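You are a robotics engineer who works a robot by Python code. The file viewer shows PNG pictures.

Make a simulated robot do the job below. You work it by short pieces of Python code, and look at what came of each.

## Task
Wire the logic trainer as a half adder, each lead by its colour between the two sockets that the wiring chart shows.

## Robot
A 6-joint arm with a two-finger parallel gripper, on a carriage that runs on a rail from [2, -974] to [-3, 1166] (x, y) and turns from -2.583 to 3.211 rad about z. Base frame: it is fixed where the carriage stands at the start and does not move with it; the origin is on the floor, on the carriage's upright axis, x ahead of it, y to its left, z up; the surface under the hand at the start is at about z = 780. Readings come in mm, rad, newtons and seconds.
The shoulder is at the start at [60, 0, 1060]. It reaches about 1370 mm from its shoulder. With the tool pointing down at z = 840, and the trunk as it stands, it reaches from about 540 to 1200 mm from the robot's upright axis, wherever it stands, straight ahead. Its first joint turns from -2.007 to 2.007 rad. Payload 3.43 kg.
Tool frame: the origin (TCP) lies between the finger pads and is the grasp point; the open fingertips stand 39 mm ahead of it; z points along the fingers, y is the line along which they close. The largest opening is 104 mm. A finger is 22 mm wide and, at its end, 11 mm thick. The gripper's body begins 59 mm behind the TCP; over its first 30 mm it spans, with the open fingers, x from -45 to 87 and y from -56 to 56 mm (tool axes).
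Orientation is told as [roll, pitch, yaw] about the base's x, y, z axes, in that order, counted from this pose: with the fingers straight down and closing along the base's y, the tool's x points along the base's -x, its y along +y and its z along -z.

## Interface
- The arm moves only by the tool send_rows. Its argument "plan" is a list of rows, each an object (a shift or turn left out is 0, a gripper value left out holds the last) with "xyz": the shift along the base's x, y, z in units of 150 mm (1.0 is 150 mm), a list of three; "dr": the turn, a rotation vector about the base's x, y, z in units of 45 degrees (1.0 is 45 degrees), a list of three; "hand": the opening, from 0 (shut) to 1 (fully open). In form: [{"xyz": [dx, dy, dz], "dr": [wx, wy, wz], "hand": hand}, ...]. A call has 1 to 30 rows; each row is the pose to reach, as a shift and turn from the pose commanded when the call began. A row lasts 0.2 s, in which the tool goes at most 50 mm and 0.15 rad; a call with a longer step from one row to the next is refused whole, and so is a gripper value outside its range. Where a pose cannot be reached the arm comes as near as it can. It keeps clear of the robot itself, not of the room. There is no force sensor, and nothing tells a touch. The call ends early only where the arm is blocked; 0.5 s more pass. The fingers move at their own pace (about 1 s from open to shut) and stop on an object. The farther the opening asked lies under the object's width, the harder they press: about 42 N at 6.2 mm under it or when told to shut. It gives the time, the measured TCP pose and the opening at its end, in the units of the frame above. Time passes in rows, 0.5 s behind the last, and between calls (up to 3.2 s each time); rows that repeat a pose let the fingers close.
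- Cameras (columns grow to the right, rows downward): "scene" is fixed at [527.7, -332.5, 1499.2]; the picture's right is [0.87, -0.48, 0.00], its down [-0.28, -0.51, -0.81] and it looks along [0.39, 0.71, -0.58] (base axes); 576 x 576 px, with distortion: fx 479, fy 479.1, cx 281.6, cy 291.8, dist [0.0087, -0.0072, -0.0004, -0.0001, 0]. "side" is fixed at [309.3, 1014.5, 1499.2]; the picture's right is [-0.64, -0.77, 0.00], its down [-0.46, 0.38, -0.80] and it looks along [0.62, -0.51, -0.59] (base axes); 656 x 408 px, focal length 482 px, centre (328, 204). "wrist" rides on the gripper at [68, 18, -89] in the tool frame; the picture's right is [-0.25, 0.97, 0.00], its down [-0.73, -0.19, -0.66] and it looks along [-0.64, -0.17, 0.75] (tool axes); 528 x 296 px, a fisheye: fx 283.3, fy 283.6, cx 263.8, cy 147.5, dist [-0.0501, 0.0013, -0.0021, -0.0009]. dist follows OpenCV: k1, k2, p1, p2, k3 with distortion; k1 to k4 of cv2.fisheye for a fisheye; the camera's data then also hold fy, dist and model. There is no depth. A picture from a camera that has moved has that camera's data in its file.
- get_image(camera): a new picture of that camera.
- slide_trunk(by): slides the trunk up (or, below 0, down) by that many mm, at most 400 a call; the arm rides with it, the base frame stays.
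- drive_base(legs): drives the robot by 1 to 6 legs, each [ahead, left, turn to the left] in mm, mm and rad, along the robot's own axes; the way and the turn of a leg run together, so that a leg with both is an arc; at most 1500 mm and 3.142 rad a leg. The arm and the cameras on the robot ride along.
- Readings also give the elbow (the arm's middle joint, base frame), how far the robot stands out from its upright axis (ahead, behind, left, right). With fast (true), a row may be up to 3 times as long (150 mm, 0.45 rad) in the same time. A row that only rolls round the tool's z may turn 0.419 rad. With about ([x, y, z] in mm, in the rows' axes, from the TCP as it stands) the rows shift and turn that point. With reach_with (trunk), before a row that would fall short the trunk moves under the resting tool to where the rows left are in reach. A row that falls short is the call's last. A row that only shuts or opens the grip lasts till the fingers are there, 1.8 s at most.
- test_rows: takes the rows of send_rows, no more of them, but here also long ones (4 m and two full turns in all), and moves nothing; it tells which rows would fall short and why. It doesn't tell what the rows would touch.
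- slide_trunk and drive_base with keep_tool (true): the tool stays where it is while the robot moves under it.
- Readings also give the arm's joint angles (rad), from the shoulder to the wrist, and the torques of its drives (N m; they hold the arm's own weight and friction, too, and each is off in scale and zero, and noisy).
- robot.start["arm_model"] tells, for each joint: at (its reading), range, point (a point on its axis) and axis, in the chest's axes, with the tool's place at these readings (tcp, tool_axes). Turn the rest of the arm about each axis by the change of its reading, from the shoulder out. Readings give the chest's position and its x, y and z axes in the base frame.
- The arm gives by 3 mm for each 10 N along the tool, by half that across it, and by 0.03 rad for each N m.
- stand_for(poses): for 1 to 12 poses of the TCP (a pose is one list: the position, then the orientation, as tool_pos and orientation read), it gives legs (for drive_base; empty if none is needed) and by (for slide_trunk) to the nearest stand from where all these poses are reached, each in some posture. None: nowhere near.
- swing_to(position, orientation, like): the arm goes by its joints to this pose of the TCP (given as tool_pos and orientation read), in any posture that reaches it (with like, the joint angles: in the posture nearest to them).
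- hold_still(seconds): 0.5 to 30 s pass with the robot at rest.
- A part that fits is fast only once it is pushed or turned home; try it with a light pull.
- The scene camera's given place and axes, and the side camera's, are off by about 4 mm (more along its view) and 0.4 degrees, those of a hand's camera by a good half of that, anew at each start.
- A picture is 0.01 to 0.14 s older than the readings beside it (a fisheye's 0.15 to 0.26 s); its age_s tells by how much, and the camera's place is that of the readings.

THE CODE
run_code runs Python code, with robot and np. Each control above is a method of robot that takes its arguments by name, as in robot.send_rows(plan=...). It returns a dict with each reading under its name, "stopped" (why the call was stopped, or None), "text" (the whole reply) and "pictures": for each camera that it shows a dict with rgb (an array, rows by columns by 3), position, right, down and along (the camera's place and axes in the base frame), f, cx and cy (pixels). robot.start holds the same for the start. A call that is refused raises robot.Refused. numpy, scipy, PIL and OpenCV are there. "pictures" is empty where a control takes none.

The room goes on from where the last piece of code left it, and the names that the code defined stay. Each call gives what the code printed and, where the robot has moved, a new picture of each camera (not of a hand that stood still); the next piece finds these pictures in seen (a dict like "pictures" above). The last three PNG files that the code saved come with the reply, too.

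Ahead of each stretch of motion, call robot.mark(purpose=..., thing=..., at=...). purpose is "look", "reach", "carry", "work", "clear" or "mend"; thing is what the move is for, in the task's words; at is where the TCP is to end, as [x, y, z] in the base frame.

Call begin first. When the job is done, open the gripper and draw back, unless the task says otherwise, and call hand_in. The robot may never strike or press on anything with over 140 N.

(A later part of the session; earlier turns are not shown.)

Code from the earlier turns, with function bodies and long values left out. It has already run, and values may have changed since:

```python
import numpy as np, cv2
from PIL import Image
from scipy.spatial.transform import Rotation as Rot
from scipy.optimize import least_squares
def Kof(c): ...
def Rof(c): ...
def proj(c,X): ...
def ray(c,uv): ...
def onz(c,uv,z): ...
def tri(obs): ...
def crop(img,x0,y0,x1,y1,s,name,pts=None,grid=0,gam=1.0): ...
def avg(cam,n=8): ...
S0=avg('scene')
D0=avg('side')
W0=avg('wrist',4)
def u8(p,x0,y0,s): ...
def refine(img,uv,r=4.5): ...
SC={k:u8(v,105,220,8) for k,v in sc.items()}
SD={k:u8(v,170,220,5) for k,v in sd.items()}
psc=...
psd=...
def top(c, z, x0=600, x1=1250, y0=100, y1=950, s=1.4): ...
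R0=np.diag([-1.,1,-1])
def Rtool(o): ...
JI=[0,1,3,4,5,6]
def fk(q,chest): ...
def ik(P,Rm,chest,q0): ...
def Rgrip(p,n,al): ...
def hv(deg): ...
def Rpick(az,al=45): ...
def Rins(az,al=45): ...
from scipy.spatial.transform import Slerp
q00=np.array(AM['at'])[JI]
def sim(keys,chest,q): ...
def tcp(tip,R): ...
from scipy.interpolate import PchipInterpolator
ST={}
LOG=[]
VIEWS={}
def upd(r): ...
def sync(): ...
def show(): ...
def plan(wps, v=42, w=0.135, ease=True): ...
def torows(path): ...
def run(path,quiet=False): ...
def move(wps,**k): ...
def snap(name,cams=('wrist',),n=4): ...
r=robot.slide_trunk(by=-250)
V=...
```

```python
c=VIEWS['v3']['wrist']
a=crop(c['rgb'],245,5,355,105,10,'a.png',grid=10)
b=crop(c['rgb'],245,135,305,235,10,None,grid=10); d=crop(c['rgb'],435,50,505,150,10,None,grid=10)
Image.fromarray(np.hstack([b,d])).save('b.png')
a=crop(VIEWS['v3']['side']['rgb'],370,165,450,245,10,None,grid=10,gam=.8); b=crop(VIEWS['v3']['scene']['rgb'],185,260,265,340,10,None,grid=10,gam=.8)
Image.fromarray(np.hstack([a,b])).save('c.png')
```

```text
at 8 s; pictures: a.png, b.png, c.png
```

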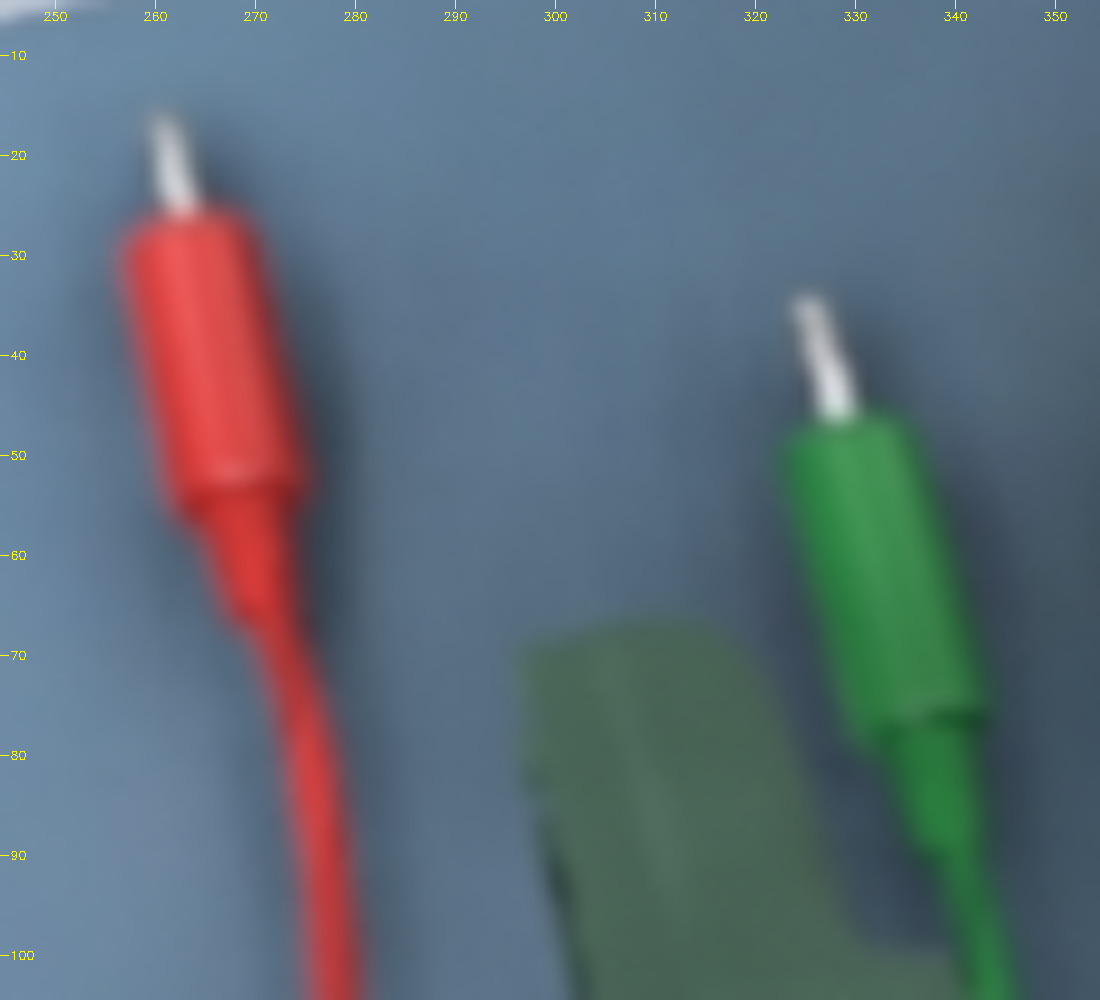

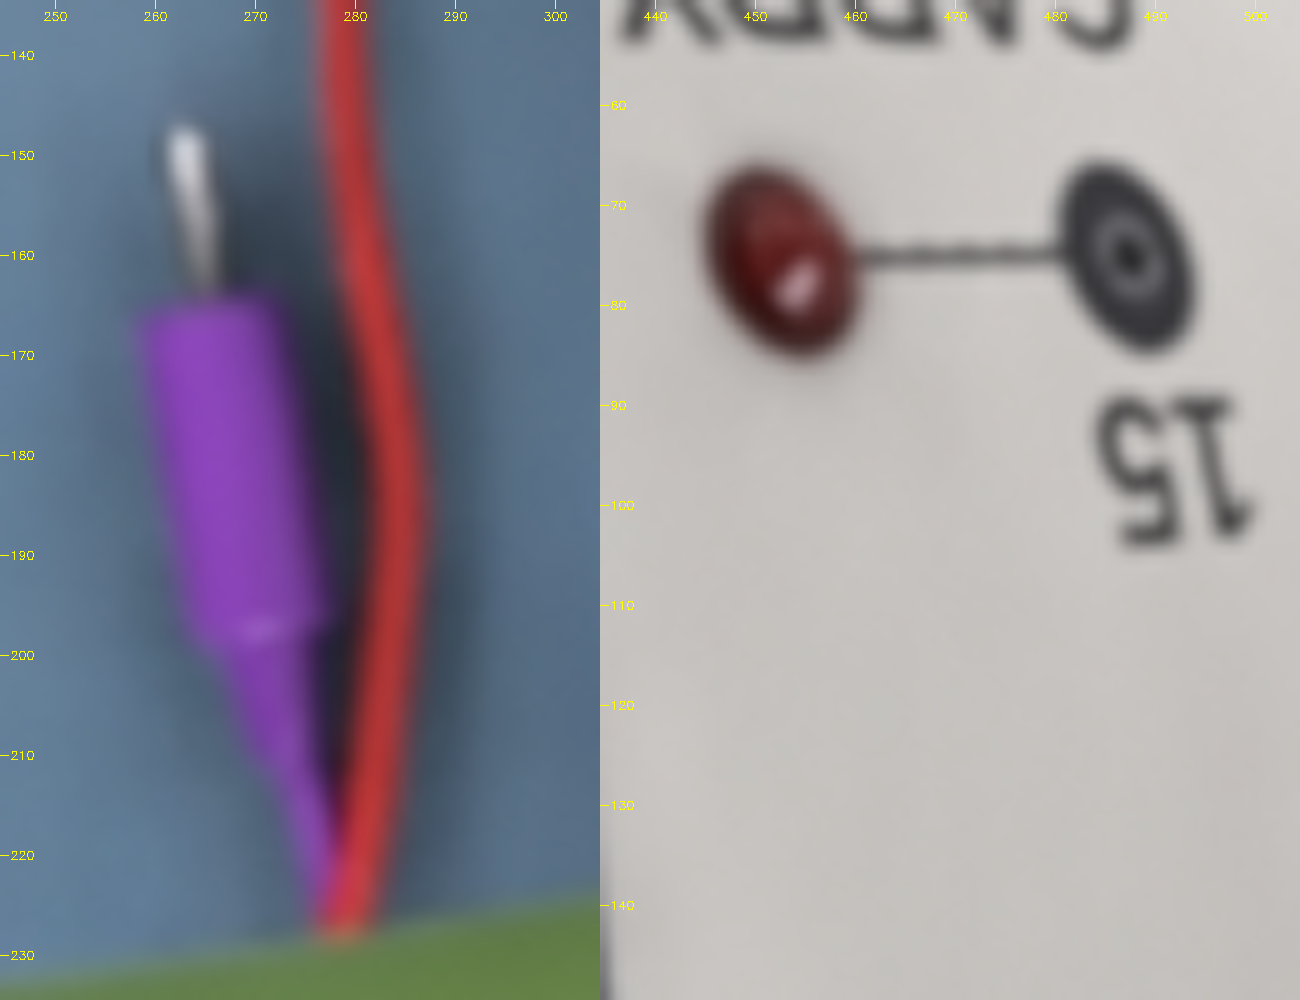

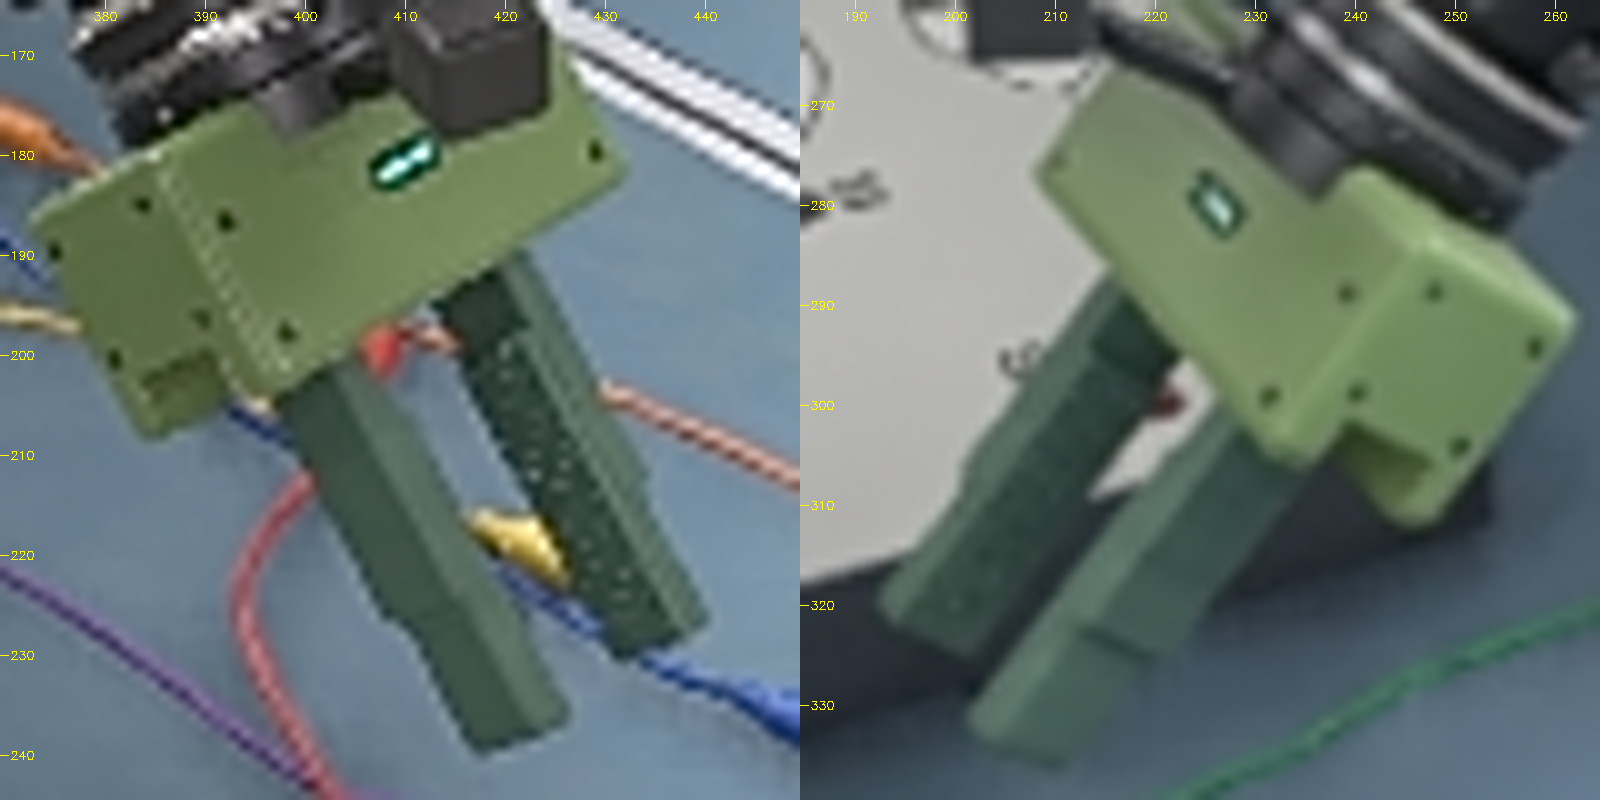

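```python
from scipy.special import ndtr
from scipy.spatial import ConvexHull
BL,BR,PINL=26.,5.5,13.
def circ(C,a,r,n=20):
    a=a/np.linalg.norm(a); u=np.cross(a,[0.31,0.57,.76]); u/=np.linalg.norm(u); v=np.cross(a,u); t=np.arange(n)*2*np.pi/n
    return C+r*(np.outer(np.cos(t),u)+np.outer(np.sin(t),v))
def sdpoly(pts,G):
    h=ConvexHull(pts); return (G@h.equations[:,:2].T+h.equations[:,2]).max(1)
def plugsd(c,C,a,G,bl=None,br=None):
    bl=bl or BL; br=br or BR   # C: body centre, a: pin direction
    body=proj(c,np.vstack([circ(C+a*bl/2,a,br),circ(C-a*bl/2,a,br)]))
    boot=proj(c,np.vstack([circ(C-a*bl/2,a,3.6),circ(C-a*(bl/2+10),a,2.4)]))
    cab=proj(c,np.vstack([circ(C-a*bl/2,a,1.8),circ(C-a*(bl/2+20),a,1.8)]))
    return np.minimum(np.minimum(sdpoly(body,G),sdpoly(boot,G)),sdpoly(cab,G))
def pix(c,uv,r):
    h,w=c['rgb'].shape[:2]; lo=np.maximum(np.floor(uv.min(0)-r),0).astype(int); hi=np.minimum(np.ceil(uv.max(0)+r),[w-1,h-1]).astype(int)
    yy,xx=np.mgrid[lo[1]:hi[1]+1,lo[0]:hi[0]+1]; return np.c_[xx.ravel(),yy.ravel()].astype(float)
def samp(c,G): return c['rgb'][G[:,1].astype(int),G[:,0].astype(int)].astype(float)
COL={'r':(200,50,50),'g':(45,135,65),'p':(125,55,165),'b':(45,90,210),'o':(225,120,45),'y':(215,190,50)}
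def feat(I,col,bg):
    b=bg/np.linalg.norm(bg); f=np.array(COL[col],float); f/=np.linalg.norm(f); g=f-(f@b)*b; g/=g@g
    return (I@g)/(np.linalg.norm(I,axis=1)*.7+.3*np.linalg.norm(COL[col]))
def fitplug(c,col,C0,az0,free=False,pitch=0,search=0):
    C0=np.array(C0,float)
    def ax(az): return hv(az)*np.cos(pitch)+np.array([0,0,np.sin(pitch)])
    for it in range(3):
        a=ax(az0); e=proj(c,[C0+a*15,C0-a*20]); m=(3.5 if it else 5)
        G=pix(c,e,22); sd=plugsd(c,C0,a,G); I=samp(c,G)
        bg=np.median(I[(sd>3)&(sd<9)],0)
        d=e[0]-e[1]; k=(sd<m)&((G-e[1])@d>0); G=G[k]; F=feat(I[k],col,bg)
        def res(p):
            M=ndtr(-plugsd(c,C0+[p[0],p[1],0],ax(az0+p[2]),G,BL+(p[5] if free else p[4]*2),BR+p[4])/p[3])
            A=np.c_[M,np.ones(len(M))]; co=np.linalg.lstsq(A,F,rcond=None)[0]
            return np.r_[(A@co-F),p[4]*.02,p[5]*.01]
        s=least_squares(res,[0,0,0,1.,0,0],diff_step=None,x_scale=1,loss='soft_l1',f_scale=.1,bounds=([-20,-20,-40,.4,-2,-5],[20,20,40,3,2,5]),max_nfev=25)
        C0=C0+[s.x[0],s.x[1],0]; az0+=s.x[2]
    return C0,az0,np.r_[s.x[3:],np.std(s.fun)]
def fitsock(c,C0,r0=7.7):
    C0=np.array(C0,float)
    for it in range(3):
        e=proj(c,circ(C0,np.array([0,0,1.]),r0,32)); G=pix(c,e,5); sd=sdpoly(e,G)
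        inn=sdpoly(proj(c,circ(C0,np.array([0,0,1.]),4.,16)),G)
        G=G[(sd<(2.2 if it else 3.5))]; F=samp(c,G).mean(1)/255
        def res(p):
            C=C0+[p[0],p[1],0]
            M=ndtr(-sdpoly(proj(c,circ(C,np.array([0,0,1.]),r0+p[2],32)),G)/p[3])
            M2=ndtr(-sdpoly(proj(c,circ(C,np.array([0,0,1.]),3.6,16)),G)/p[3])
            A=np.c_[M,M2,np.ones(len(M))]; co=np.linalg.lstsq(A,F,rcond=None)[0]
            return A@co-F
        s=least_squares(res,[0,0,0,.9],loss='soft_l1',f_scale=.03,bounds=([-25,-25,-1.5,.3],[25,25,1.5,2.5]),max_nfev=25); C0=C0+[s.x[0],s.x[1],0]
    return C0,np.r_[s.x[2:],np.std(s.fun)]
OBS=[]  # (view, cam, point, uv, sigma)
def addsock(v,cam,k,uv,z=836,sig=.25,c=None):
    c=c or VIEWS[v][cam]; C,inf=fitsock(c,onz(c,uv,z)[0]); p=proj(c,C)[0]; OBS.append((v,cam,k,p,sig)); print(v,cam,k,np.round(C,1),np.round(p-uv,2),np.round(inf,2))
def addplug(v,cam,k,uv,az,z=792,sig=.3,free=False,c=None):
    c=c or VIEWS[v][cam]; C,az,inf=fitplug(c,k[0],onz(c,uv,z)[0],az,free); p=proj(c,C)[0]; OBS.append((v,cam,k,p,sig)); print(v,cam,k,np.round(C,1),round(az,1),np.round(p-uv,2),np.round(inf,2))
for k in range(1,16): addsock('v0','scene',k,SC[k]); 
for k in range(1,16): addsock('v0','side',k,SD[k])
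for k,p in {15:(1204,342),14:(1226,537),13:(1323,279),10:(1345,423),12:(1446,241),11:(1459,302),9:(1470,374),8:(1477,437),6:(1482,509),4:(1539,266),3:(1550,329),2:(1565,457),1:(1568,520)}.items(): addsock('v2','wrist',k,u8(p,0,0,3))
addsock('v3','wrist',15,u8((1463,227),0,0,3))
for k,p,az in [('rN',(799,121),182),('gN',(1001,187),182),('pN',(804,545),182),('oN',(277,497),191),('bN',(473,495),191)]: addplug('v3','wrist',k,u8(p,0,0,3),az,free=True)
```

```text
v0 scene 1 [876.6 819.  836. ] [0.12 0.11] [0.03 0.36 0.05]
v0 scene 2 [837.  820.5 836. ] [-0.02  0.05] [0.2  0.32 0.04]
v0 scene 3 [756.5 822.9 836. ] [0.11 0.09] [-0.4   0.34  0.05]
v0 scene 4 [716.9 824.7 836. ] [0.24 0.06] [0.17 0.3  0.04]
v0 scene 5 [889.6 733.1 836. ] [0.08 0.04] [-0.39  0.42  0.06]
v0 scene 6 [853.6 734.1 836. ] [0.25 0.15] [-0.7   0.41  0.05]
v0 scene 7 [867.7 633.2 836. ] [0.16 0.13] [-0.12  0.43  0.05]
v0 scene 8 [811.9 735.8 836. ] [-0.03  0.1 ] [-0.47  0.41  0.06]
v0 scene 9 [775.8 736.9 836. ] [0.1 0.2] [-0.06  0.46  0.04]
v0 scene 10 [789.9 635.3 836. ] [0.12 0.13] [-0.7   0.54  0.07]
v0 scene 11 [733.9 738.3 836. ] [0.17 0.03] [0.22 0.3  0.06]
v0 scene 12 [697.7 739.5 836. ] [0.13 0.16] [-0.77  0.5   0.07]
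v0 scene 13 [711.8 638.1 836. ] [0.09 0.18] [-0.63  0.43  0.08]
v0 scene 14 [836.8 553.5 836. ] [0.17 0.09] [-0.74  0.52  0.06]
v0 scene 15 [737.  556.6 836. ] [0.12 0.16] [-0.45  0.4   0.08]
v0 side 1 [886.3 806.6 836. ] [0.1  0.14] [-0.11  0.3   0.1 ]
v0 side 2 [846.5 808.2 836. ] [0.12 0.34] [-0.09  0.3   0.09]
v0 side 3 [766.6 811.4 836. ] [0.18 0.24] [-0.13  0.3   0.08]
v0 side 4 [726.7 813.  836. ] [0.16 0.05] [-0.11  0.3   0.08]
v0 side 5 [899.3 721.4 836. ] [0.21 0.07] [-0.2   0.3   0.06]
v0 side 6 [863.2 722.7 836. ] [0.07 0.04] [-0.18  0.3   0.06]
v0 side 7 [877.4 622.2 836. ] [-0.07  0.16] [-0.25  0.3   0.08]
v0 side 8 [821.3 724.4 836. ] [0.1  0.07] [-0.23  0.3   0.06]
v0 side 9 [785.4 725.8 836. ] [0.04 0.17] [-0.14  0.3   0.06]
v0 side 10 [799.4 625.5 836. ] [-0.03  0.2 ] [-0.19  0.3   0.11]
v0 side 11 [743.4 727.6 836. ] [-0.02 -0.01] [-0.16  0.3   0.06]
v0 side 12 [707.4 729.  836. ] [0.18 0.17] [-0.18  0.3   0.06]
v0 side 13 [721.6 628.7 836. ] [0.16 0.13] [-0.27  0.3   0.11]
v0 side 14 [846.3 543.7 836. ] [0.23 0.15] [-0.35  0.3   0.11]
v0 side 15 [746.4 547.7 836. ] [0.01 0.04] [-0.26  0.3   0.13]
v2 wrist 15 [732.4 550.2 836. ] [0.13 0.02] [-0.79  0.99  0.04]
v2 wrist 14 [831.1 545.5 836. ] [-0.06  0.23] [-0.89  1.01  0.03]
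v2 wrist 13 [707.9 631.1 836. ] [0.27 0.08] [-0.94  0.99  0.04]
v2 wrist 10 [785.3 627.2 836. ] [0.24 0.17] [-1.02  1.02  0.04]
v2 wrist 12 [693.9 731.2 836. ] [0.35 0.46] [-1.5   1.1   0.04]
v2 wrist 11 [729.9 729.1 836. ] [0.09 0.26] [-1.48  1.15  0.04]
v2 wrist 9 [771.5 726.7 836. ] [0.2  0.26] [-0.97  1.01  0.03]
v2 wrist 8 [807.  724.7 836. ] [0.22 0.05] [-1.05  1.    0.03]
v2 wrist 6 [848.3 722.3 836. ] [0.18 0.23] [-1.23  1.03  0.03]
v2 wrist 4 [713.5 814.9 836. ] [0.08 0.27] [-0.31  0.83  0.02]
v2 wrist 3 [753.2 812.3 836. ] [0.24 0.2 ] [-0.37  0.79  0.03]
v2 wrist 2 [832.2 807.6 836. ] [0.16 0.34] [-0.29  0.77  0.03]
v2 wrist 1 [871.3 805.1 836. ] [0.07 0.52] [-0.26  0.79  0.03]
v3 wrist 15 [744.4 544.4 836. ] [0.1  0.11] [-0.72  0.96  0.04]
v3 wrist rN [682.6 385.9 792. ] 182.3 [0.11 1.91] [ 1.28  0.17 -1.05  0.05]
v3 wrist gN [710.7 435.  792. ] 182.3 [-0.04  1.36] [ 1.24  0.15 -1.74  0.06]
v3 wrist pN [792.7 371.7 792. ] 181.9 [0.67 0.52] [ 1.46  0.08 -0.77  0.05]
v3 wrist oN [759.  195.8 792. ] 191.5 [0.3  0.93] [ 1.44 -0.08  0.1   0.05]
v3 wrist bN [768.2 278.1 792. ] 188.8 [-0.37  0.99] [ 1.28  0.26 -1.84  0.09]
at 8 s; pictures: none, as the robot has not moved
```

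```python
AZ={'gN':182,'rN':182,'pN':182,'bN':190,'oN':191,'gF':3,'pF':3,'yF':8,'bF':0,'oF':10,'rF':-65,'yN':185}
for k in ['gN','rN','pN','bN','oN','gF','pF','yF','bF','oF']:
    addplug('v0','scene',k,(psc[k][1]+psc[k][2])/2,AZ[k],sig=.35)
    addplug('v0','side',k,u8((np.array(psd[k][1])+psd[k][2])/2,305,160,7),AZ[k],sig=.35)
for k,p in {'oF':(1369,68),'bF':(1406,82),'yF':(1450,183),'pF':(1507,112)}.items(): addplug('v0','wrist',k,u8(p,0,0,3),AZ[k],sig=.4)
for k,p in {'oF':(879,127),'bF':(945,137),'yF':(1050,236)}.items(): addplug('v1','wrist',k,u8(p,0,0,3),AZ[k],sig=.4)
for k,p in {'rN':(875,282),'pN':(882,492)}.items(): addplug('v2','wrist',k,u8(p,0,0,3),AZ[k],sig=.35)
def gcrop(v,cam,h=45,s=8):
    V=VIEWS[v]; c=V[cam]; u=proj(c,V['P']+V['R']@[0,0,-30])[0].astype(int); H,Wd=c['rgb'].shape[:2]
    x0=int(np.clip(u[0]-h,0,Wd-2*h)); y0=int(np.clip(u[1]-h,0,H-2*h)); print(v,cam,x0,y0)
    return crop(c['rgb'],x0,y0,x0+2*h,y0+2*h,s,None,grid=10,gam=.8)
Image.fromarray(np.hstack([gcrop('v1','scene',50,7),gcrop('v1','side',50,7)])).save('a.png')
Image.fromarray(np.hstack([gcrop('v2','scene',50,7),gcrop('v2','side',50,7)])).save('b.png')
a=crop(W0['rgb'],150,80,200,135,10,None,grid=10,gam=.8); b=crop(W0['rgb'],350,35,400,90,10,None,grid=10,gam=.8)
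c=VIEWS['v3']['wrist']; d=crop(c['rgb'],195,75,245,130,10,None,grid=10,gam=.8); e=crop(c['rgb'],285,55,335,110,10,None,grid=10,gam=.8)
Image.fromarray(np.vstack([np.hstack([a,b]),np.hstack([d,e])])).save('c.png')
```

```text
v0 scene gN [704.1 441.9 792. ] 180.6 [0.18 0.09] [1.12 0.12 0.   0.04]
v0 side gN [713.9 432.8 792. ] 182.9 [-0.28 -0.25] [0.79 0.36 0.   0.06]
v0 scene rN [675.2 390.7 792. ] 180.9 [ 0.3  -0.06] [1.1  0.13 0.   0.04]
v0 side rN [684.7 381.7 792. ] 182.2 [ 0.03 -0.07] [0.92 0.22 0.   0.04]
v0 scene pN [791.1 379.7 792. ] 180.6 [ 0.02 -0.92] [0.99 2.   0.   0.1 ]
v0 side pN [800.1 371.7 792. ] 180.3 [-1.51  0.81] [3.   0.78 0.   0.11]
v0 scene bN [764.9 279.4 792. ] 188.8 [0.34 0.05] [0.84 0.48 0.   0.06]
v0 side bN [773.7 270.8 792. ] 191.1 [0.19 0.29] [0.56 0.32 0.   0.07]
v0 scene oN [755.4 194.1 792. ] 190.3 [ 0.13 -0.24] [1.06 0.39 0.   0.05]
v0 side oN [763.8 184.9 792. ] 191.6 [0.1  0.31] [ 1.03 -0.1   0.    0.04]
v0 scene gF [1015.1  456.1  792. ] 3.5 [-0.6  0.4] [ 1.16 -0.28  0.    0.03]
v0 side gF [1023.6  445.   792. ] 1.9 [0.82 0.76] [0.87 0.25 0.   0.07]
v0 scene pF [1100.1  394.4  792. ] 3.9 [-0.47  0.13] [1.13 0.11 0.   0.03]
v0 side pF [1110.4  382.8  792. ] 2.5 [0.9  0.54] [0.91 0.46 0.   0.04]
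v0 scene yF [1147.2  335.4  792. ] 8.2 [-0.31  0.62] [1.1  0.43 0.   0.03]
v0 side yF [1157.2  323.2  792. ] 7.5 [0.82 0.74] [1.03 0.44 0.   0.04]
v0 scene bF [1074.2  285.7  792. ] 0.2 [-0.98  0.72] [1.2  0.2  0.   0.05]
v0 side bF [1084.8  274.7  792. ] -1.2 [1.04 0.67] [0.51 1.11 0.   0.1 ]
v0 scene oF [1060.6  253.2  792. ] 11.4 [-0.89  0.87] [1.11 0.55 0.   0.04]
v0 side oF [1071.3  241.6  792. ] 8.0 [0.66 0.76] [1.02 0.29 0.   0.05]
v0 wrist oF [1061.2  237.3  792. ] 10.9 [-0.04 -3.16] [1.45 0.46 0.   0.05]
v0 wrist bF [1075.4  269.2  792. ] -0.2 [ 0.14 -0.77] [1.44 0.2  0.   0.04]
v0 wrist yF [1146.2  317.   792. ] 8.2 [ 0.05 -1.62] [1.51 0.41 0.   0.05]
v0 wrist pF [1100.   374.9  792. ] 3.2 [0.56 0.62] [ 1.4  -0.09  0.    0.03]
v1 wrist oF [1063.9  244.2  792. ] 10.6 [-0.44 -2.07] [1.48 0.35 0.   0.06]
v1 wrist bF [1077.7  276.4  792. ] -0.6 [-0.04 -1.49] [1.43 0.17 0.   0.06]
v1 wrist yF [1148.5  324.   792. ] 7.7 [-0.2  -0.72] [1.31 0.82 0.   0.06]
v2 wrist rN [668.6 385.9 792. ] 182.7 [0.65 1.36] [1.39 0.31 0.   0.05]
v2 wrist pN [784.3 373.9 792. ] 183.8 [1.73 1.73] [1.84 2.   0.   0.13]
v1 scene 312 168
v1 side 364 5
v2 scene 161 143
v2 side 382 45
at 8 s; pictures: a.png, b.png, c.png
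```

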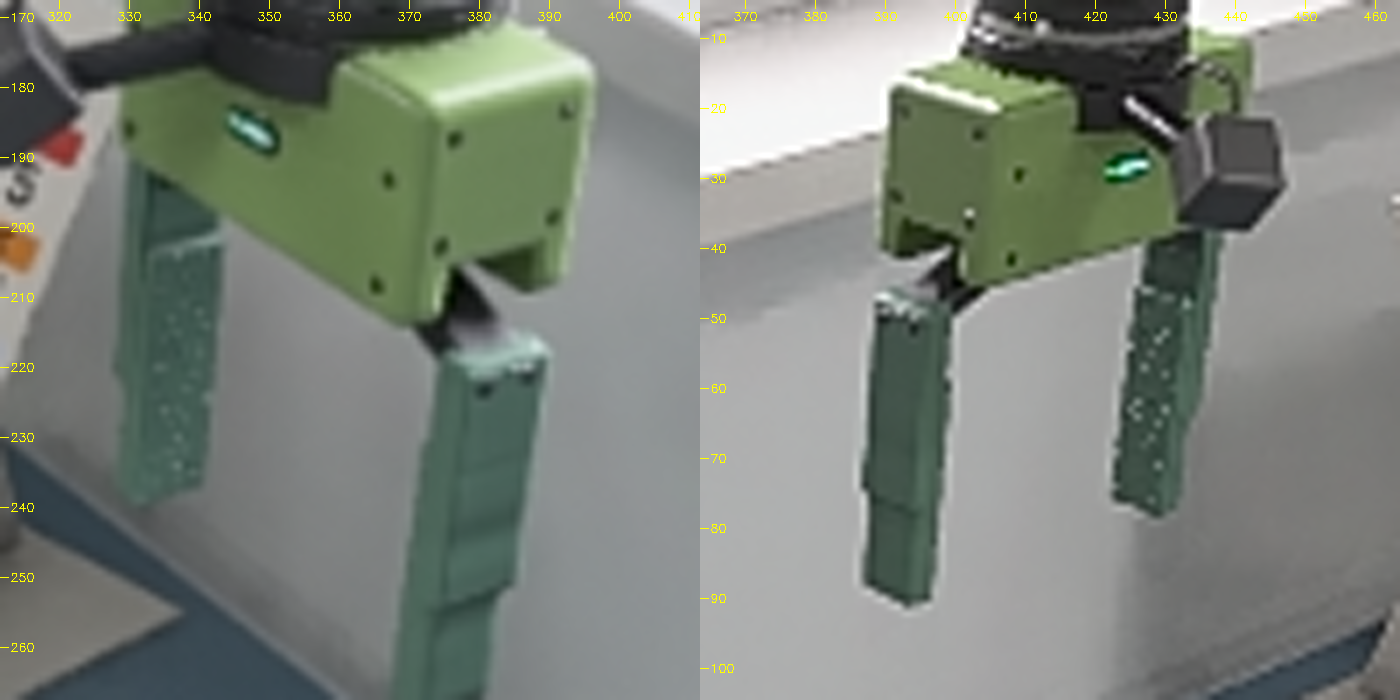

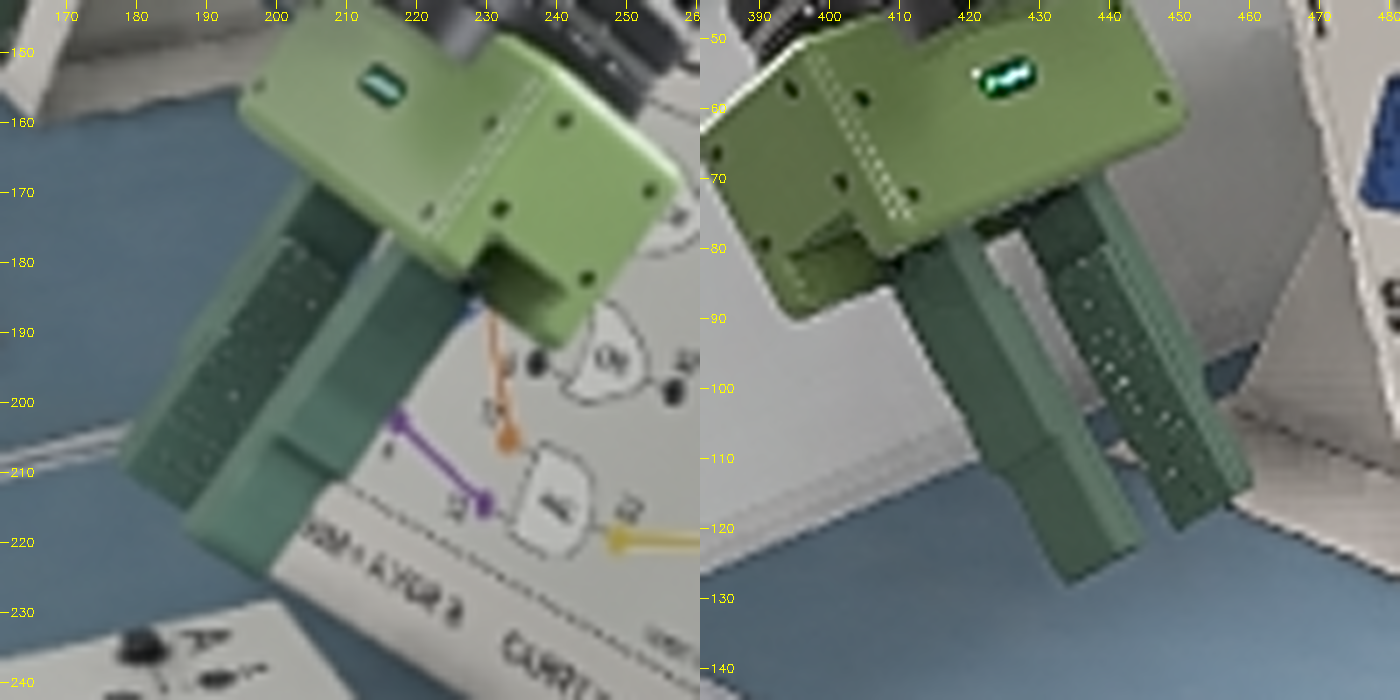

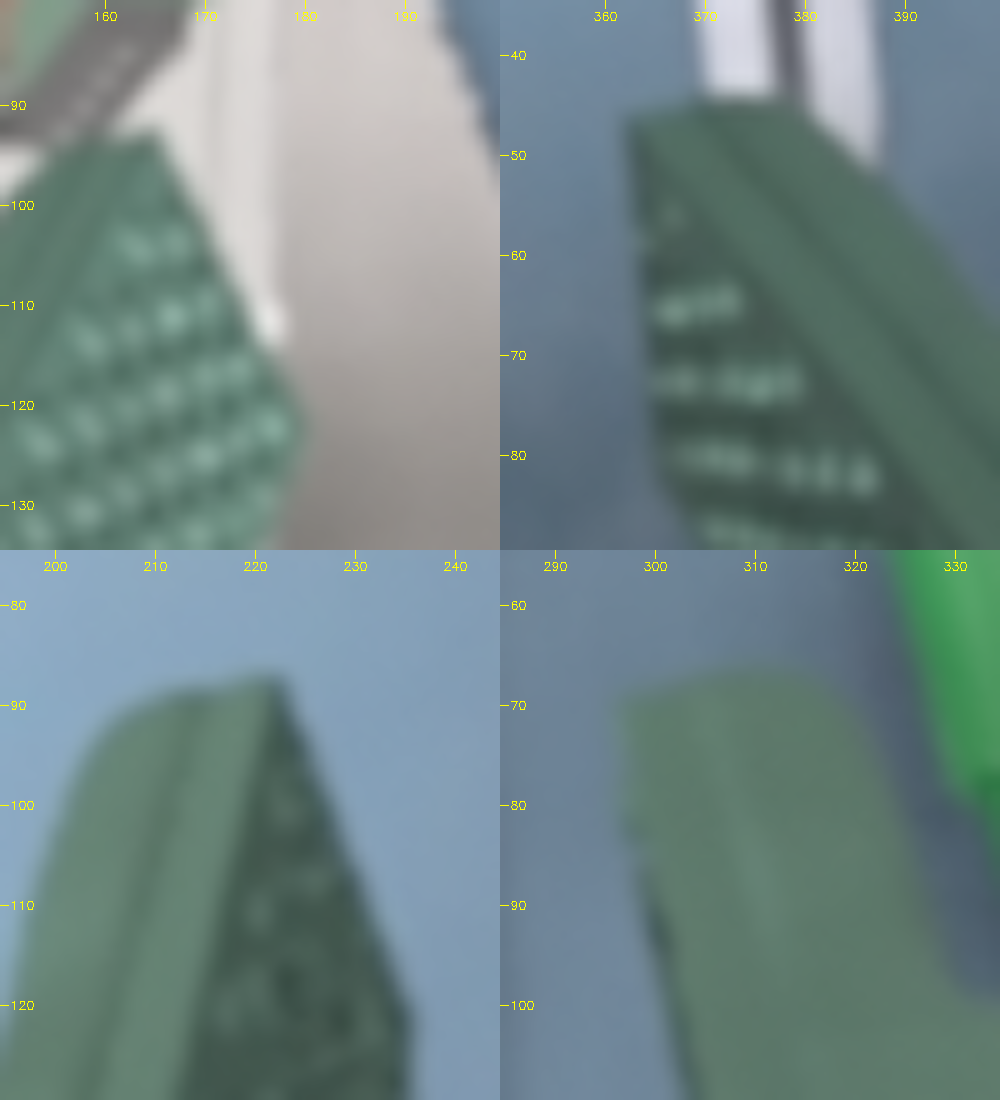

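```python
GO=[]
def ag(v,cam,x0,y0,s,d,off=0,sig=.3):
    for k,p in d.items(): GO.append((v,cam,k,u8((p[0]-off,p[1]),x0,y0,s)+.1*7/s,sig))
ag('v0','scene',426,150,5,{'F-h':(618,754),'F-l':(580,847),'S+-h':(703,725)},sig=.5)
ag('v1','scene',312,168,7,{'F-h':(388,180),'F-l':(377,285),'F+l':(130,130),'S+-h':(454,138),'S+-l':(441,246),'S--h':(566,110),'S--l':(553,217)})
ag('v1','side',364,5,7,{'F+h':(1019,174),'F+l':(1012,260),'S++h':(979,134),'S++l':(969,222),'S-+h':(905,111),'S-+l':(896,195)},700)
ag('v2','scene',161,143,7,{'F+l':(258,87),'F-h':(490,123),'F-l':(427,211),'S+-h':(564,120),'S+-l':(501,208),'S--h':(650,190),'S--l':(587,278)})
ag('v2','side',382,45,7,{'F+h':(863,98),'F+l':(912,194),'F-l':(1163,96),'S++h':(792,89),'S++l':(841,182),'S-+h':(715,153),'S-+l':(765,244)},700)
ag('v3','side',370,165,10,{'F+h':(226,221),'F+l':(287,333),'F-l':(596,152),'S++h':(143,204),'S++l':(203,319),'S-+h':(55,251),'S-+l':(114,360)})
ag('v3','scene',185,260,10,{'F+l':(1057,160),'F-h':(1347,293),'F-l':(1270,395),'S+-h':(1434,291),'S+-l':(1357,393),'S--h':(1535,346),'S--l':(1460,446)},800)
ag('v0','wrist',0,0,3,{'F-l':(203,786),'F+l':(1444,633)},sig=1.5)
for k,p in {'T+-':(165.3,92.2),'T--':(180.6,121.8),'T++':(361.8,46.2),'T-+':(365.3,82.5)}.items(): GO.append(('v0','wrist',k,np.array(p),.7))
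for k,p in {'T+-':(222.7,86.3),'T--':(236,121),'T++':(295.7,68.8)}.items(): GO.append(('v3','wrist',k,np.array(p),.7))
ag('v1','scene',312,168,7,{'T++':(143,503),'T-+':(203,487)},sig=.7)
ag('v1','side',364,5,7,{'T--':(1113,500),'T+-':(1162,517)},700,sig=.7)
ag('v2','side',382,45,7,{'T--':(1178,531),'T+-':(1232,500)},700,sig=.7)
ag('v3','side',370,165,10,{'T--':(620,664),'T+-':(688,640)},sig=.7)
OBS=[o for o in OBS if not(o[2]=='pN' and o[0]!='v3')]
sg={'+':1,'-':-1}
def gpt(k,g,op):
    if k[0]=='F': return np.array([g[0],sg[k[1]]*g[1],g[2] if k[2]=='l' else g[3]])
    if k[0]=='S': return np.array([sg[k[1]]*g[4],sg[k[2]]*g[5],g[6] if k[3]=='l' else g[7]])
    return np.array([sg[k[1]]*g[8],sg[k[2]]*(op/2+g[9]),g[10] if op>90 else g[11]])
M0p=np.mean([(V['wrist']['position']-V['P'])@V['R'] for V in VIEWS.values()],0)
M0R=Rot.from_matrix([V['R'].T@Rof(V['wrist']).T for V in VIEWS.values()]).mean().as_matrix()
def setcam(c,p,R):
    d=dict(c); d['position']=p; d['right'],d['down'],d['along']=R[:,0],R[:,1],R[:,2]; return d
def orth(R): return Rot.from_matrix(R).as_matrix()
def rv(v): return Rot.from_rotvec(v).as_matrix()
def measpose(V):
    # TCP reading, blended with the wrist camera's own pose reading
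    c=V['wrist']; R2=orth(Rof(c).T)@M0R.T; R=Rot.from_matrix([V['R'],R2]).mean().as_matrix()
    return .85*V['P']+.15*(c['position']-R@M0p),R
BA={}
def bundle(verbose=True):
    vs=sorted({o[0] for o in OBS+GO}); pk=sorted({o[2] for o in OBS},key=str)
    x0=[np.zeros(18),np.zeros(6*len(vs)),BA.get('g',[22,52,-55,-80,15,63,-60,-80,11,0,39,39]),[BA.get('zs',830),BA.get('zp',790)]]
    for k in pk:
        if k in BA.get('pts',{}): x0.append(BA['pts'][k][:2])
        else:
            o=[o for o in OBS if o[2]==k][0]; x0.append(onz(VIEWS[o[0]][o[1]],o[3],836 if isinstance(k,int) else 792)[0,:2])
    x0=np.concatenate([np.array(a,float) for a in x0]); MP={v:measpose(VIEWS[v]) for v in vs}
    grp={}
    for o in OBS: grp.setdefault((o[0],o[1]),[]).append(('w',)+o[2:])
    for o in GO: grp.setdefault((o[0],o[1]),[]).append(('g',)+o[2:])
    RS,RD=orth(Rof(S0).T),orth(Rof(D0).T); n=18+6*len(vs)
    def unpack(x):
        B={'scene':setcam(S0,S0['position']+x[0:3],rv(x[3:6]/1000)@RS),'side':setcam(D0,D0['position']+x[6:9],rv(x[9:12]/1000)@RD),'Mp':M0p+x[12:15],'MR':rv(x[15:18]/1000)@M0R}
        B['pose']={v:(MP[v][0]+x[18+6*i:21+6*i],rv(x[21+6*i:24+6*i]/1000)@MP[v][1]) for i,v in enumerate(vs)}
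        B['g']=x[n:n+12]; B['zs'],B['zp']=x[n+12:n+14]
        B['pts']={k:np.r_[x[n+14+2*i:n+16+2*i],B['zs'] if isinstance(k,int) else (B['zs']+BR if k[-1]=='T' else B['zp'])] for i,k in enumerate(pk)}
        return B
    def res(x,det=False):
        B=unpack(x); r=[x[0:3]/4,x[3:6]/5,x[6:9]/4,x[9:12]/5,x[12:15]/2,x[15:18]/3,(x[18:n].reshape(-1,6)/[.4,.4,.4,1.2,1.2,1.2]).ravel(),(B['g'][8:11]-[11,0,39])/[.4,.5,.5]]
        for (v,cam),L in grp.items():
            P,R=B['pose'][v]; c=B[cam] if cam!='wrist' else setcam(W0,P+R@B['Mp'],R@B['MR'])
            X=[B['pts'][l[1]] if l[0]=='w' else P+R@gpt(l[1],B['g'],VIEWS[v]['open']) for l in L]
            e=proj(c,X)-np.array([l[2] for l in L]); r.append((e/np.array([l[3] for l in L])[:,None]).ravel())
            if det: print(v,cam,'rms %.2f'%np.sqrt((e**2).mean()),{l[1]:np.round(a,1).tolist() for l,a in zip(L,e) if np.abs(a).max()>2*l[3]})
        return np.concatenate(r)
    s=least_squares(res,x0,loss='soft_l1',f_scale=2,x_scale='jac',max_nfev=30); BA.update(unpack(s.x))
    sd=np.sqrt(np.diag(np.linalg.pinv(s.jac.T@s.jac)))
    if verbose:
        res(s.x,True); print('cams',np.round(s.x[:18],1),'\n sd',np.round(sd[:18],1)); print('poses',np.round(s.x[18:n].reshape(-1,6),1).tolist()); print('g',np.round(BA['g'],1),np.round(sd[n:n+12],1))
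        print('zs %.1f zp %.1f'%(BA['zs'],BA['zp']),np.round(sd[n+12:n+18],2)); print({k:np.round(p[:2],1).tolist() for k,p in BA['pts'].items()})
bundle()
```

```text
v0 scene rms 0.15 {}
v0 side rms 0.09 {}
v2 wrist rms 0.13 {}
v3 wrist rms 0.14 {}
v0 wrist rms 0.34 {}
v1 wrist rms 0.22 {}
v1 scene rms 0.32 {}
v1 side rms 0.20 {}
v2 scene rms 0.21 {}
v2 side rms 0.32 {}
v3 side rms 0.17 {}
v3 scene rms 0.10 {}
cams [-0.1 -2.9 -0.  -5.8  0.5 -7.5 -3.6  2.5 -2.   2.8  0.5 -1.7  0.2 -0.7
 -0.6 -1.  -5.3  1.6] 
 sd [1.3 1.  0.9 0.9 1.2 1.4 1.5 1.5 1.3 1.4 1.2 1.3 0.3 0.2 0.6 1.2 1.8 1.5]
poses [[-0.1, -0.3, -0.2, 0.4, 0.5, 0.6], [-0.0, 0.2, 0.1, 0.3, 1.6, 0.5], [0.9, -0.2, -0.5, -5.7, -25.3, -2.0], [-0.6, 0.3, 0.8, 1.1, 0.2, 1.6]]
g [  24.6   47.2  -68.6  -93.    15.    55.6  -78.9 -103.3   10.6    1.
   38.9   26.9] [0.3 0.2 0.6 0.6 0.1 0.4 0.5 0.5 0.2 0.2 0.4 0.6]
zs 829.8 zp 786.3 [0.84 0.82 0.93 0.9  0.73 0.67]
{1: [884.7, 809.1], 10: [796.8, 627.6], 11: [741.2, 729.8], 12: [705.1, 731.2], 13: [718.8, 630.7], 14: [843.3, 545.6], 15: [743.6, 549.3], 2: [844.9, 810.6], 3: [764.7, 813.9], 4: [724.9, 815.5], 5: [897.3, 723.4], 6: [861.1, 724.9], 7: [874.9, 624.2], 8: [819.2, 726.6], 9: [783.2, 728.0], 'bF': [1081.2, 276.2], 'bN': [769.1, 272.3], 'gF': [1021.0, 446.5], 'gN': [709.7, 434.5], 'oF': [1067.0, 243.6], 'oN': [759.5, 187.3], 'pF': [1106.7, 384.5], 'pN': [794.3, 369.0], 'rN': [680.5, 383.7], 'yF': [1153.7, 324.9]}
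at 8 s; pictures: none, as the robot has not moved
```

```python
print([(k,V['wrist']['age_s'],V['side']['age_s'],V['scene']['age_s']) for k,V in VIEWS.items()])
VIEWS['v2w']=dict(VIEWS['v2']); VIEWS['v2w']['loose']=1
OBS=[(('v2w',)+o[1:] if o[0]=='v2' else o) for o in OBS]
import inspect
src_fix=True
def bundle(verbose=True):
    vs=sorted({o[0] for o in OBS+GO}); pk=sorted({o[2] for o in OBS},key=str)
    x0=[np.zeros(18),np.zeros(6*len(vs)),BA.get('g',[22,52,-55,-80,15,63,-60,-80,11,0,39,39]),[BA.get('zs',830),BA.get('zp',790)]]
    for k in pk:
        if k in BA.get('pts',{}): x0.append(BA['pts'][k][:2])
        else:
            o=[o for o in OBS if o[2]==k][0]; x0.append(onz(VIEWS[o[0]][o[1]],o[3],830 if isinstance(k,int) else 787)[0,:2])
    x0=np.concatenate([np.array(a,float) for a in x0]); MP={v:measpose(VIEWS[v]) for v in vs}
    SG=np.array([[8,8,8,20,20,20] if VIEWS[v].get('loose') else [.4,.4,.4,1.2,1.2,1.2] for v in vs])
    grp={}
    for o in OBS: grp.setdefault((o[0],o[1]),[]).append(('w',)+o[2:])
    for o in GO: grp.setdefault((o[0],o[1]),[]).append(('g',)+o[2:])
    RS,RD=orth(Rof(S0).T),orth(Rof(D0).T); n=18+6*len(vs)
    def unpack(x):
        B={'scene':setcam(S0,S0['position']+x[0:3],rv(x[3:6]/1000)@RS),'side':setcam(D0,D0['position']+x[6:9],rv(x[9:12]/1000)@RD),'Mp':M0p+x[12:15],'MR':rv(x[15:18]/1000)@M0R}
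        B['pose']={v:(MP[v][0]+x[18+6*i:21+6*i],rv(x[21+6*i:24+6*i]/1000)@MP[v][1]) for i,v in enumerate(vs)}
        B['g']=x[n:n+12]; B['zs'],B['zp']=x[n+12:n+14]
        B['pts']={k:np.r_[x[n+14+2*i:n+16+2*i],B['zs'] if isinstance(k,int) else (B['zs']+BR if k[-1]=='T' else B['zp'])] for i,k in enumerate(pk)}
        return B
    def res(x,det=False):
        B=unpack(x); r=[x[0:3]/4,x[3:6]/5,x[6:9]/4,x[9:12]/5,x[12:15]/2,x[15:18]/3,(x[18:n].reshape(-1,6)/SG).ravel(),(B['g'][8:11]-[11,0,39])/[.4,.5,.5]]
        for (v,cam),L in grp.items():
            P,R=B['pose'][v]; c=B[cam] if cam!='wrist' else setcam(W0,P+R@B['Mp'],R@B['MR'])
            X=[B['pts'][l[1]] if l[0]=='w' else P+R@gpt(l[1],B['g'],VIEWS[v]['open']) for l in L]
            e=proj(c,X)-np.array([l[2] for l in L]); r.append((e/np.array([l[3] for l in L])[:,None]).ravel())
            if det: print(v,cam,'rms %.2f'%np.sqrt((e**2).mean()),{l[1]:np.round(a,1).tolist() for l,a in zip(L,e) if np.abs(a).max()>2*l[3]} or '',end='; ')
        return np.concatenate(r)
    s=least_squares(res,x0,loss='soft_l1',f_scale=2,x_scale='jac',max_nfev=30); BA.update(unpack(s.x))
    sd=np.sqrt(np.diag(np.linalg.pinv(s.jac.T@s.jac)))
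    if verbose:
        res(s.x,True); print('\ncams',np.round(s.x[:18],1).tolist(),'\n sd',np.round(sd[:18],1).tolist()); print('poses',dict(zip(vs,np.round(s.x[18:n].reshape(-1,6),1).tolist()))); print('g',np.round(BA['g'],1).tolist())
        print('zs %.1f zp %.1f'%(BA['zs'],BA['zp']),np.round(sd[n+12:n+18],2)); print({k:np.round(p[:2],1).tolist() for k,p in BA['pts'].items()})
bundle()
w=avg('wrist',2); print(w['position'],VIEWS['v3']['wrist']['position'],np.abs(w['rgb']-VIEWS['v3']['wrist']['rgb']).mean())
C,az,inf=fitplug(w,'r',[682.6,385.9,792],182,True); print(proj(w,C),[o[3] for o in OBS if o[0]=='v3' and o[2]=='rN'])
```

```text
[('v0', 0.222, 0.075, 0.09), ('v1', 0.211, 0.098, 0.112), ('v2', 0.23, 0.083, 0.097), ('v3', 0.227, 0.08, 0.094)]
v0 scene rms 0.13 ; v0 side rms 0.09 ; v2w wrist rms 0.03 ; v3 wrist rms 0.15 ; v0 wrist rms 0.39 ; v1 wrist rms 0.14 ; v1 scene rms 0.30 ; v1 side rms 0.22 ; v2 scene rms 0.12 ; v2 side rms 0.20 ; v3 side rms 0.19 ; v3 scene rms 0.09 ; 
cams [0.5, -2.0, -0.9, -6.6, 0.7, -7.7, -1.7, 1.8, -3.3, 2.1, 1.7, -2.2, -0.5, -1.0, -0.0, -1.2, -1.8, -0.3] 
 sd [1.3, 0.9, 0.9, 0.9, 1.1, 1.4, 1.4, 1.5, 1.3, 1.4, 1.1, 1.4, 0.3, 0.3, 0.6, 1.3, 1.7, 1.5]
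poses {'v0': [-0.0, -0.2, -0.2, 0.3, -0.5, -0.4], 'v1': [0.0, 0.1, -0.3, -0.2, 0.8, 0.2], 'v2': [-0.1, 0.3, 0.2, -0.3, -0.4, 0.1], 'v2w': [5.3, -2.1, -2.5, -2.9, -19.3, -1.3], 'v3': [0.1, -0.2, 0.5, 0.1, -0.5, 0.7]}
g [24.3, 46.9, -67.8, -92.3, 15.0, 55.6, -78.4, -102.7, 10.6, 0.8, 39.2, 27.1]
zs 828.9 zp 785.7 [0.78 0.77 0.91 0.87 0.69 0.67]
{1: [884.9, 807.8], 10: [797.3, 626.5], 11: [741.6, 728.7], 12: [705.6, 730.2], 13: [719.4, 629.7], 14: [843.7, 544.5], 15: [744.0, 548.5], 2: [845.2, 809.4], 3: [765.1, 812.8], 4: [725.3, 814.5], 5: [897.5, 722.4], 6: [861.4, 723.7], 7: [875.1, 623.2], 8: [819.5, 725.5], 9: [783.6, 726.9], 'bF': [1080.5, 275.9], 'bN': [769.2, 272.1], 'gF': [1020.8, 445.7], 'gN': [710.0, 433.8], 'oF': [1066.4, 243.3], 'oN': [759.7, 187.2], 'pF': [1106.1, 383.9], 'pN': [794.4, 368.5], 'rN': [680.9, 383.1], 'yF': [1152.8, 324.4]}
[ 784.   408.  1000.4] [ 784.   408.  1000.4] 5.1979347955910455
[[265.9432979   41.73927381]] [array([265.94709485,  41.74062775])]
at 8 s; pictures: none, as the robot has not moved
```

```python
def plan(wps,v=42,w=.135,acc=1.5,dec=2.5,hold=0):
    Ps=[ST['cP']]+[np.array(a[0],float) for a in wps]; Rs=[ST['cR']]+[a[1] for a in wps]
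    T=[0]
    for i,a in enumerate(wps):
        vv=a[3] if len(a)>3 else v
        T.append(T[-1]+max(np.linalg.norm(Ps[i+1]-Ps[i])/vv,Rot.from_matrix(Rs[i+1]@Rs[i].T).magnitude()/w,.3))
    T=np.array(T); f=PchipInterpolator(T,np.array(Ps)); sl=Slerp(T,Rot.from_matrix(Rs))
    n=int(np.ceil(T[-1]+(acc+dec)/2-.3))
    while True:
        u=np.arange(n)+.5; sp=np.minimum(1,np.minimum(u/acc,(n-u)/dec)); ts=np.r_[0,np.cumsum(sp)]; ts=np.clip(ts*T[-1]/ts[-1],0,T[-1])
        PP=f(ts); RR=sl(ts)
        if np.linalg.norm(np.diff(PP,axis=0),axis=1).max()<49 and max((RR[i+1]*RR[i].inv()).magnitude() for i in range(n))<.147: break
        n+=1
    out=[]
    for i in range(1,n+1):
        k=min(max(np.searchsorted(T,ts[i]-1e-9)-1,0),len(wps)-1); out.append((PP[i],RR[i].as_matrix(),wps[k][2]))
    return out+[out[-1]]*hold
def wcam(V,pose=None):
    P,R=pose or measpose(V); return setcam(V['wrist'],P+R@BA['Mp'],R@BA['MR'])
def fcam(V,cam):
    d=dict(BA[cam]); d['rgb']=V[cam]['rgb']; return d
def ztip(op): return 27.1+(op-33.2)*(39.2-27.1)/(103.9-33.2)
def grasp(C,az,al=45,sA=-7,h=.4):
    R=Rpick(az,al); A=np.array(C)+hv(az)*sA+[0,0,h-BR]; return A-R@[-10.6,0,ztip(11)],R
def toolpts(V,k): 
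    P,R=measpose(V); return [P+R@gpt(a,BA['g'],V['open']) for a in k]
c=wcam(VIEWS['v3'],BA['pose']['v3']); C,az,inf=fitplug(c,'r',BA['pts']['rN'],182,True); print(C,az,inf)
Pg,Rg=grasp(C,az); print(Pg)
robot.mark(purpose='reach',thing='red lead, near plug',at=Pg.tolist())
move([(Pg+[0,0,20],Rg,19/104)],v=35,hold=1)
V=snap('r1',('wrist','scene','side')); c=wcam(V)
C,az,inf=fitplug(c,'r',C,az,True); print(C,az,inf)
P,R=measpose(V); pts=proj(c,[P+R@[sx*10.6,sy*(V['open']/2+.8),ztip(V['open'])] for sx in(1,-1) for sy in(1,-1)]); print(pts)
crop(c['rgb'],205,20,325,140,9,'a.png',pts=np.vstack([pts,proj(c,[C+hv(az)*26,C+hv(az)*13,C-hv(az)*13])]),grid=10)
```

```text
[680.95115282 383.13237599 785.66948332] 182.31432333813237 [ 1.2615808   0.33002165 -0.25180293  0.05613304]
[696.91877408 383.77770012 804.54080326]
t 9.6 P [695.9 386.1 824.6] err [-1.   2.3  0.1] rot err [-0.0009  0.0056 -0.0007] open 19.1 stopped None
   q [-0.113, 0.695, 0.0, 1.792, 0.049, 1.442, 0.042] tq [-1.74, -42.06, -0.22, -14.18, 0.59, 1.28, 0.29]
[678.62444302 384.48012611 785.66948332] 181.8726185848967 [ 1.24822542  0.3902493  -0.35780768  0.05904291]
[[280.89002064  74.53182774]
 [236.54913849  84.82015153]
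 [290.45145707 112.37734981]
 [249.49296366 121.02215665]]
at 10 s; pictures: scene, wrist, side, a.png
```

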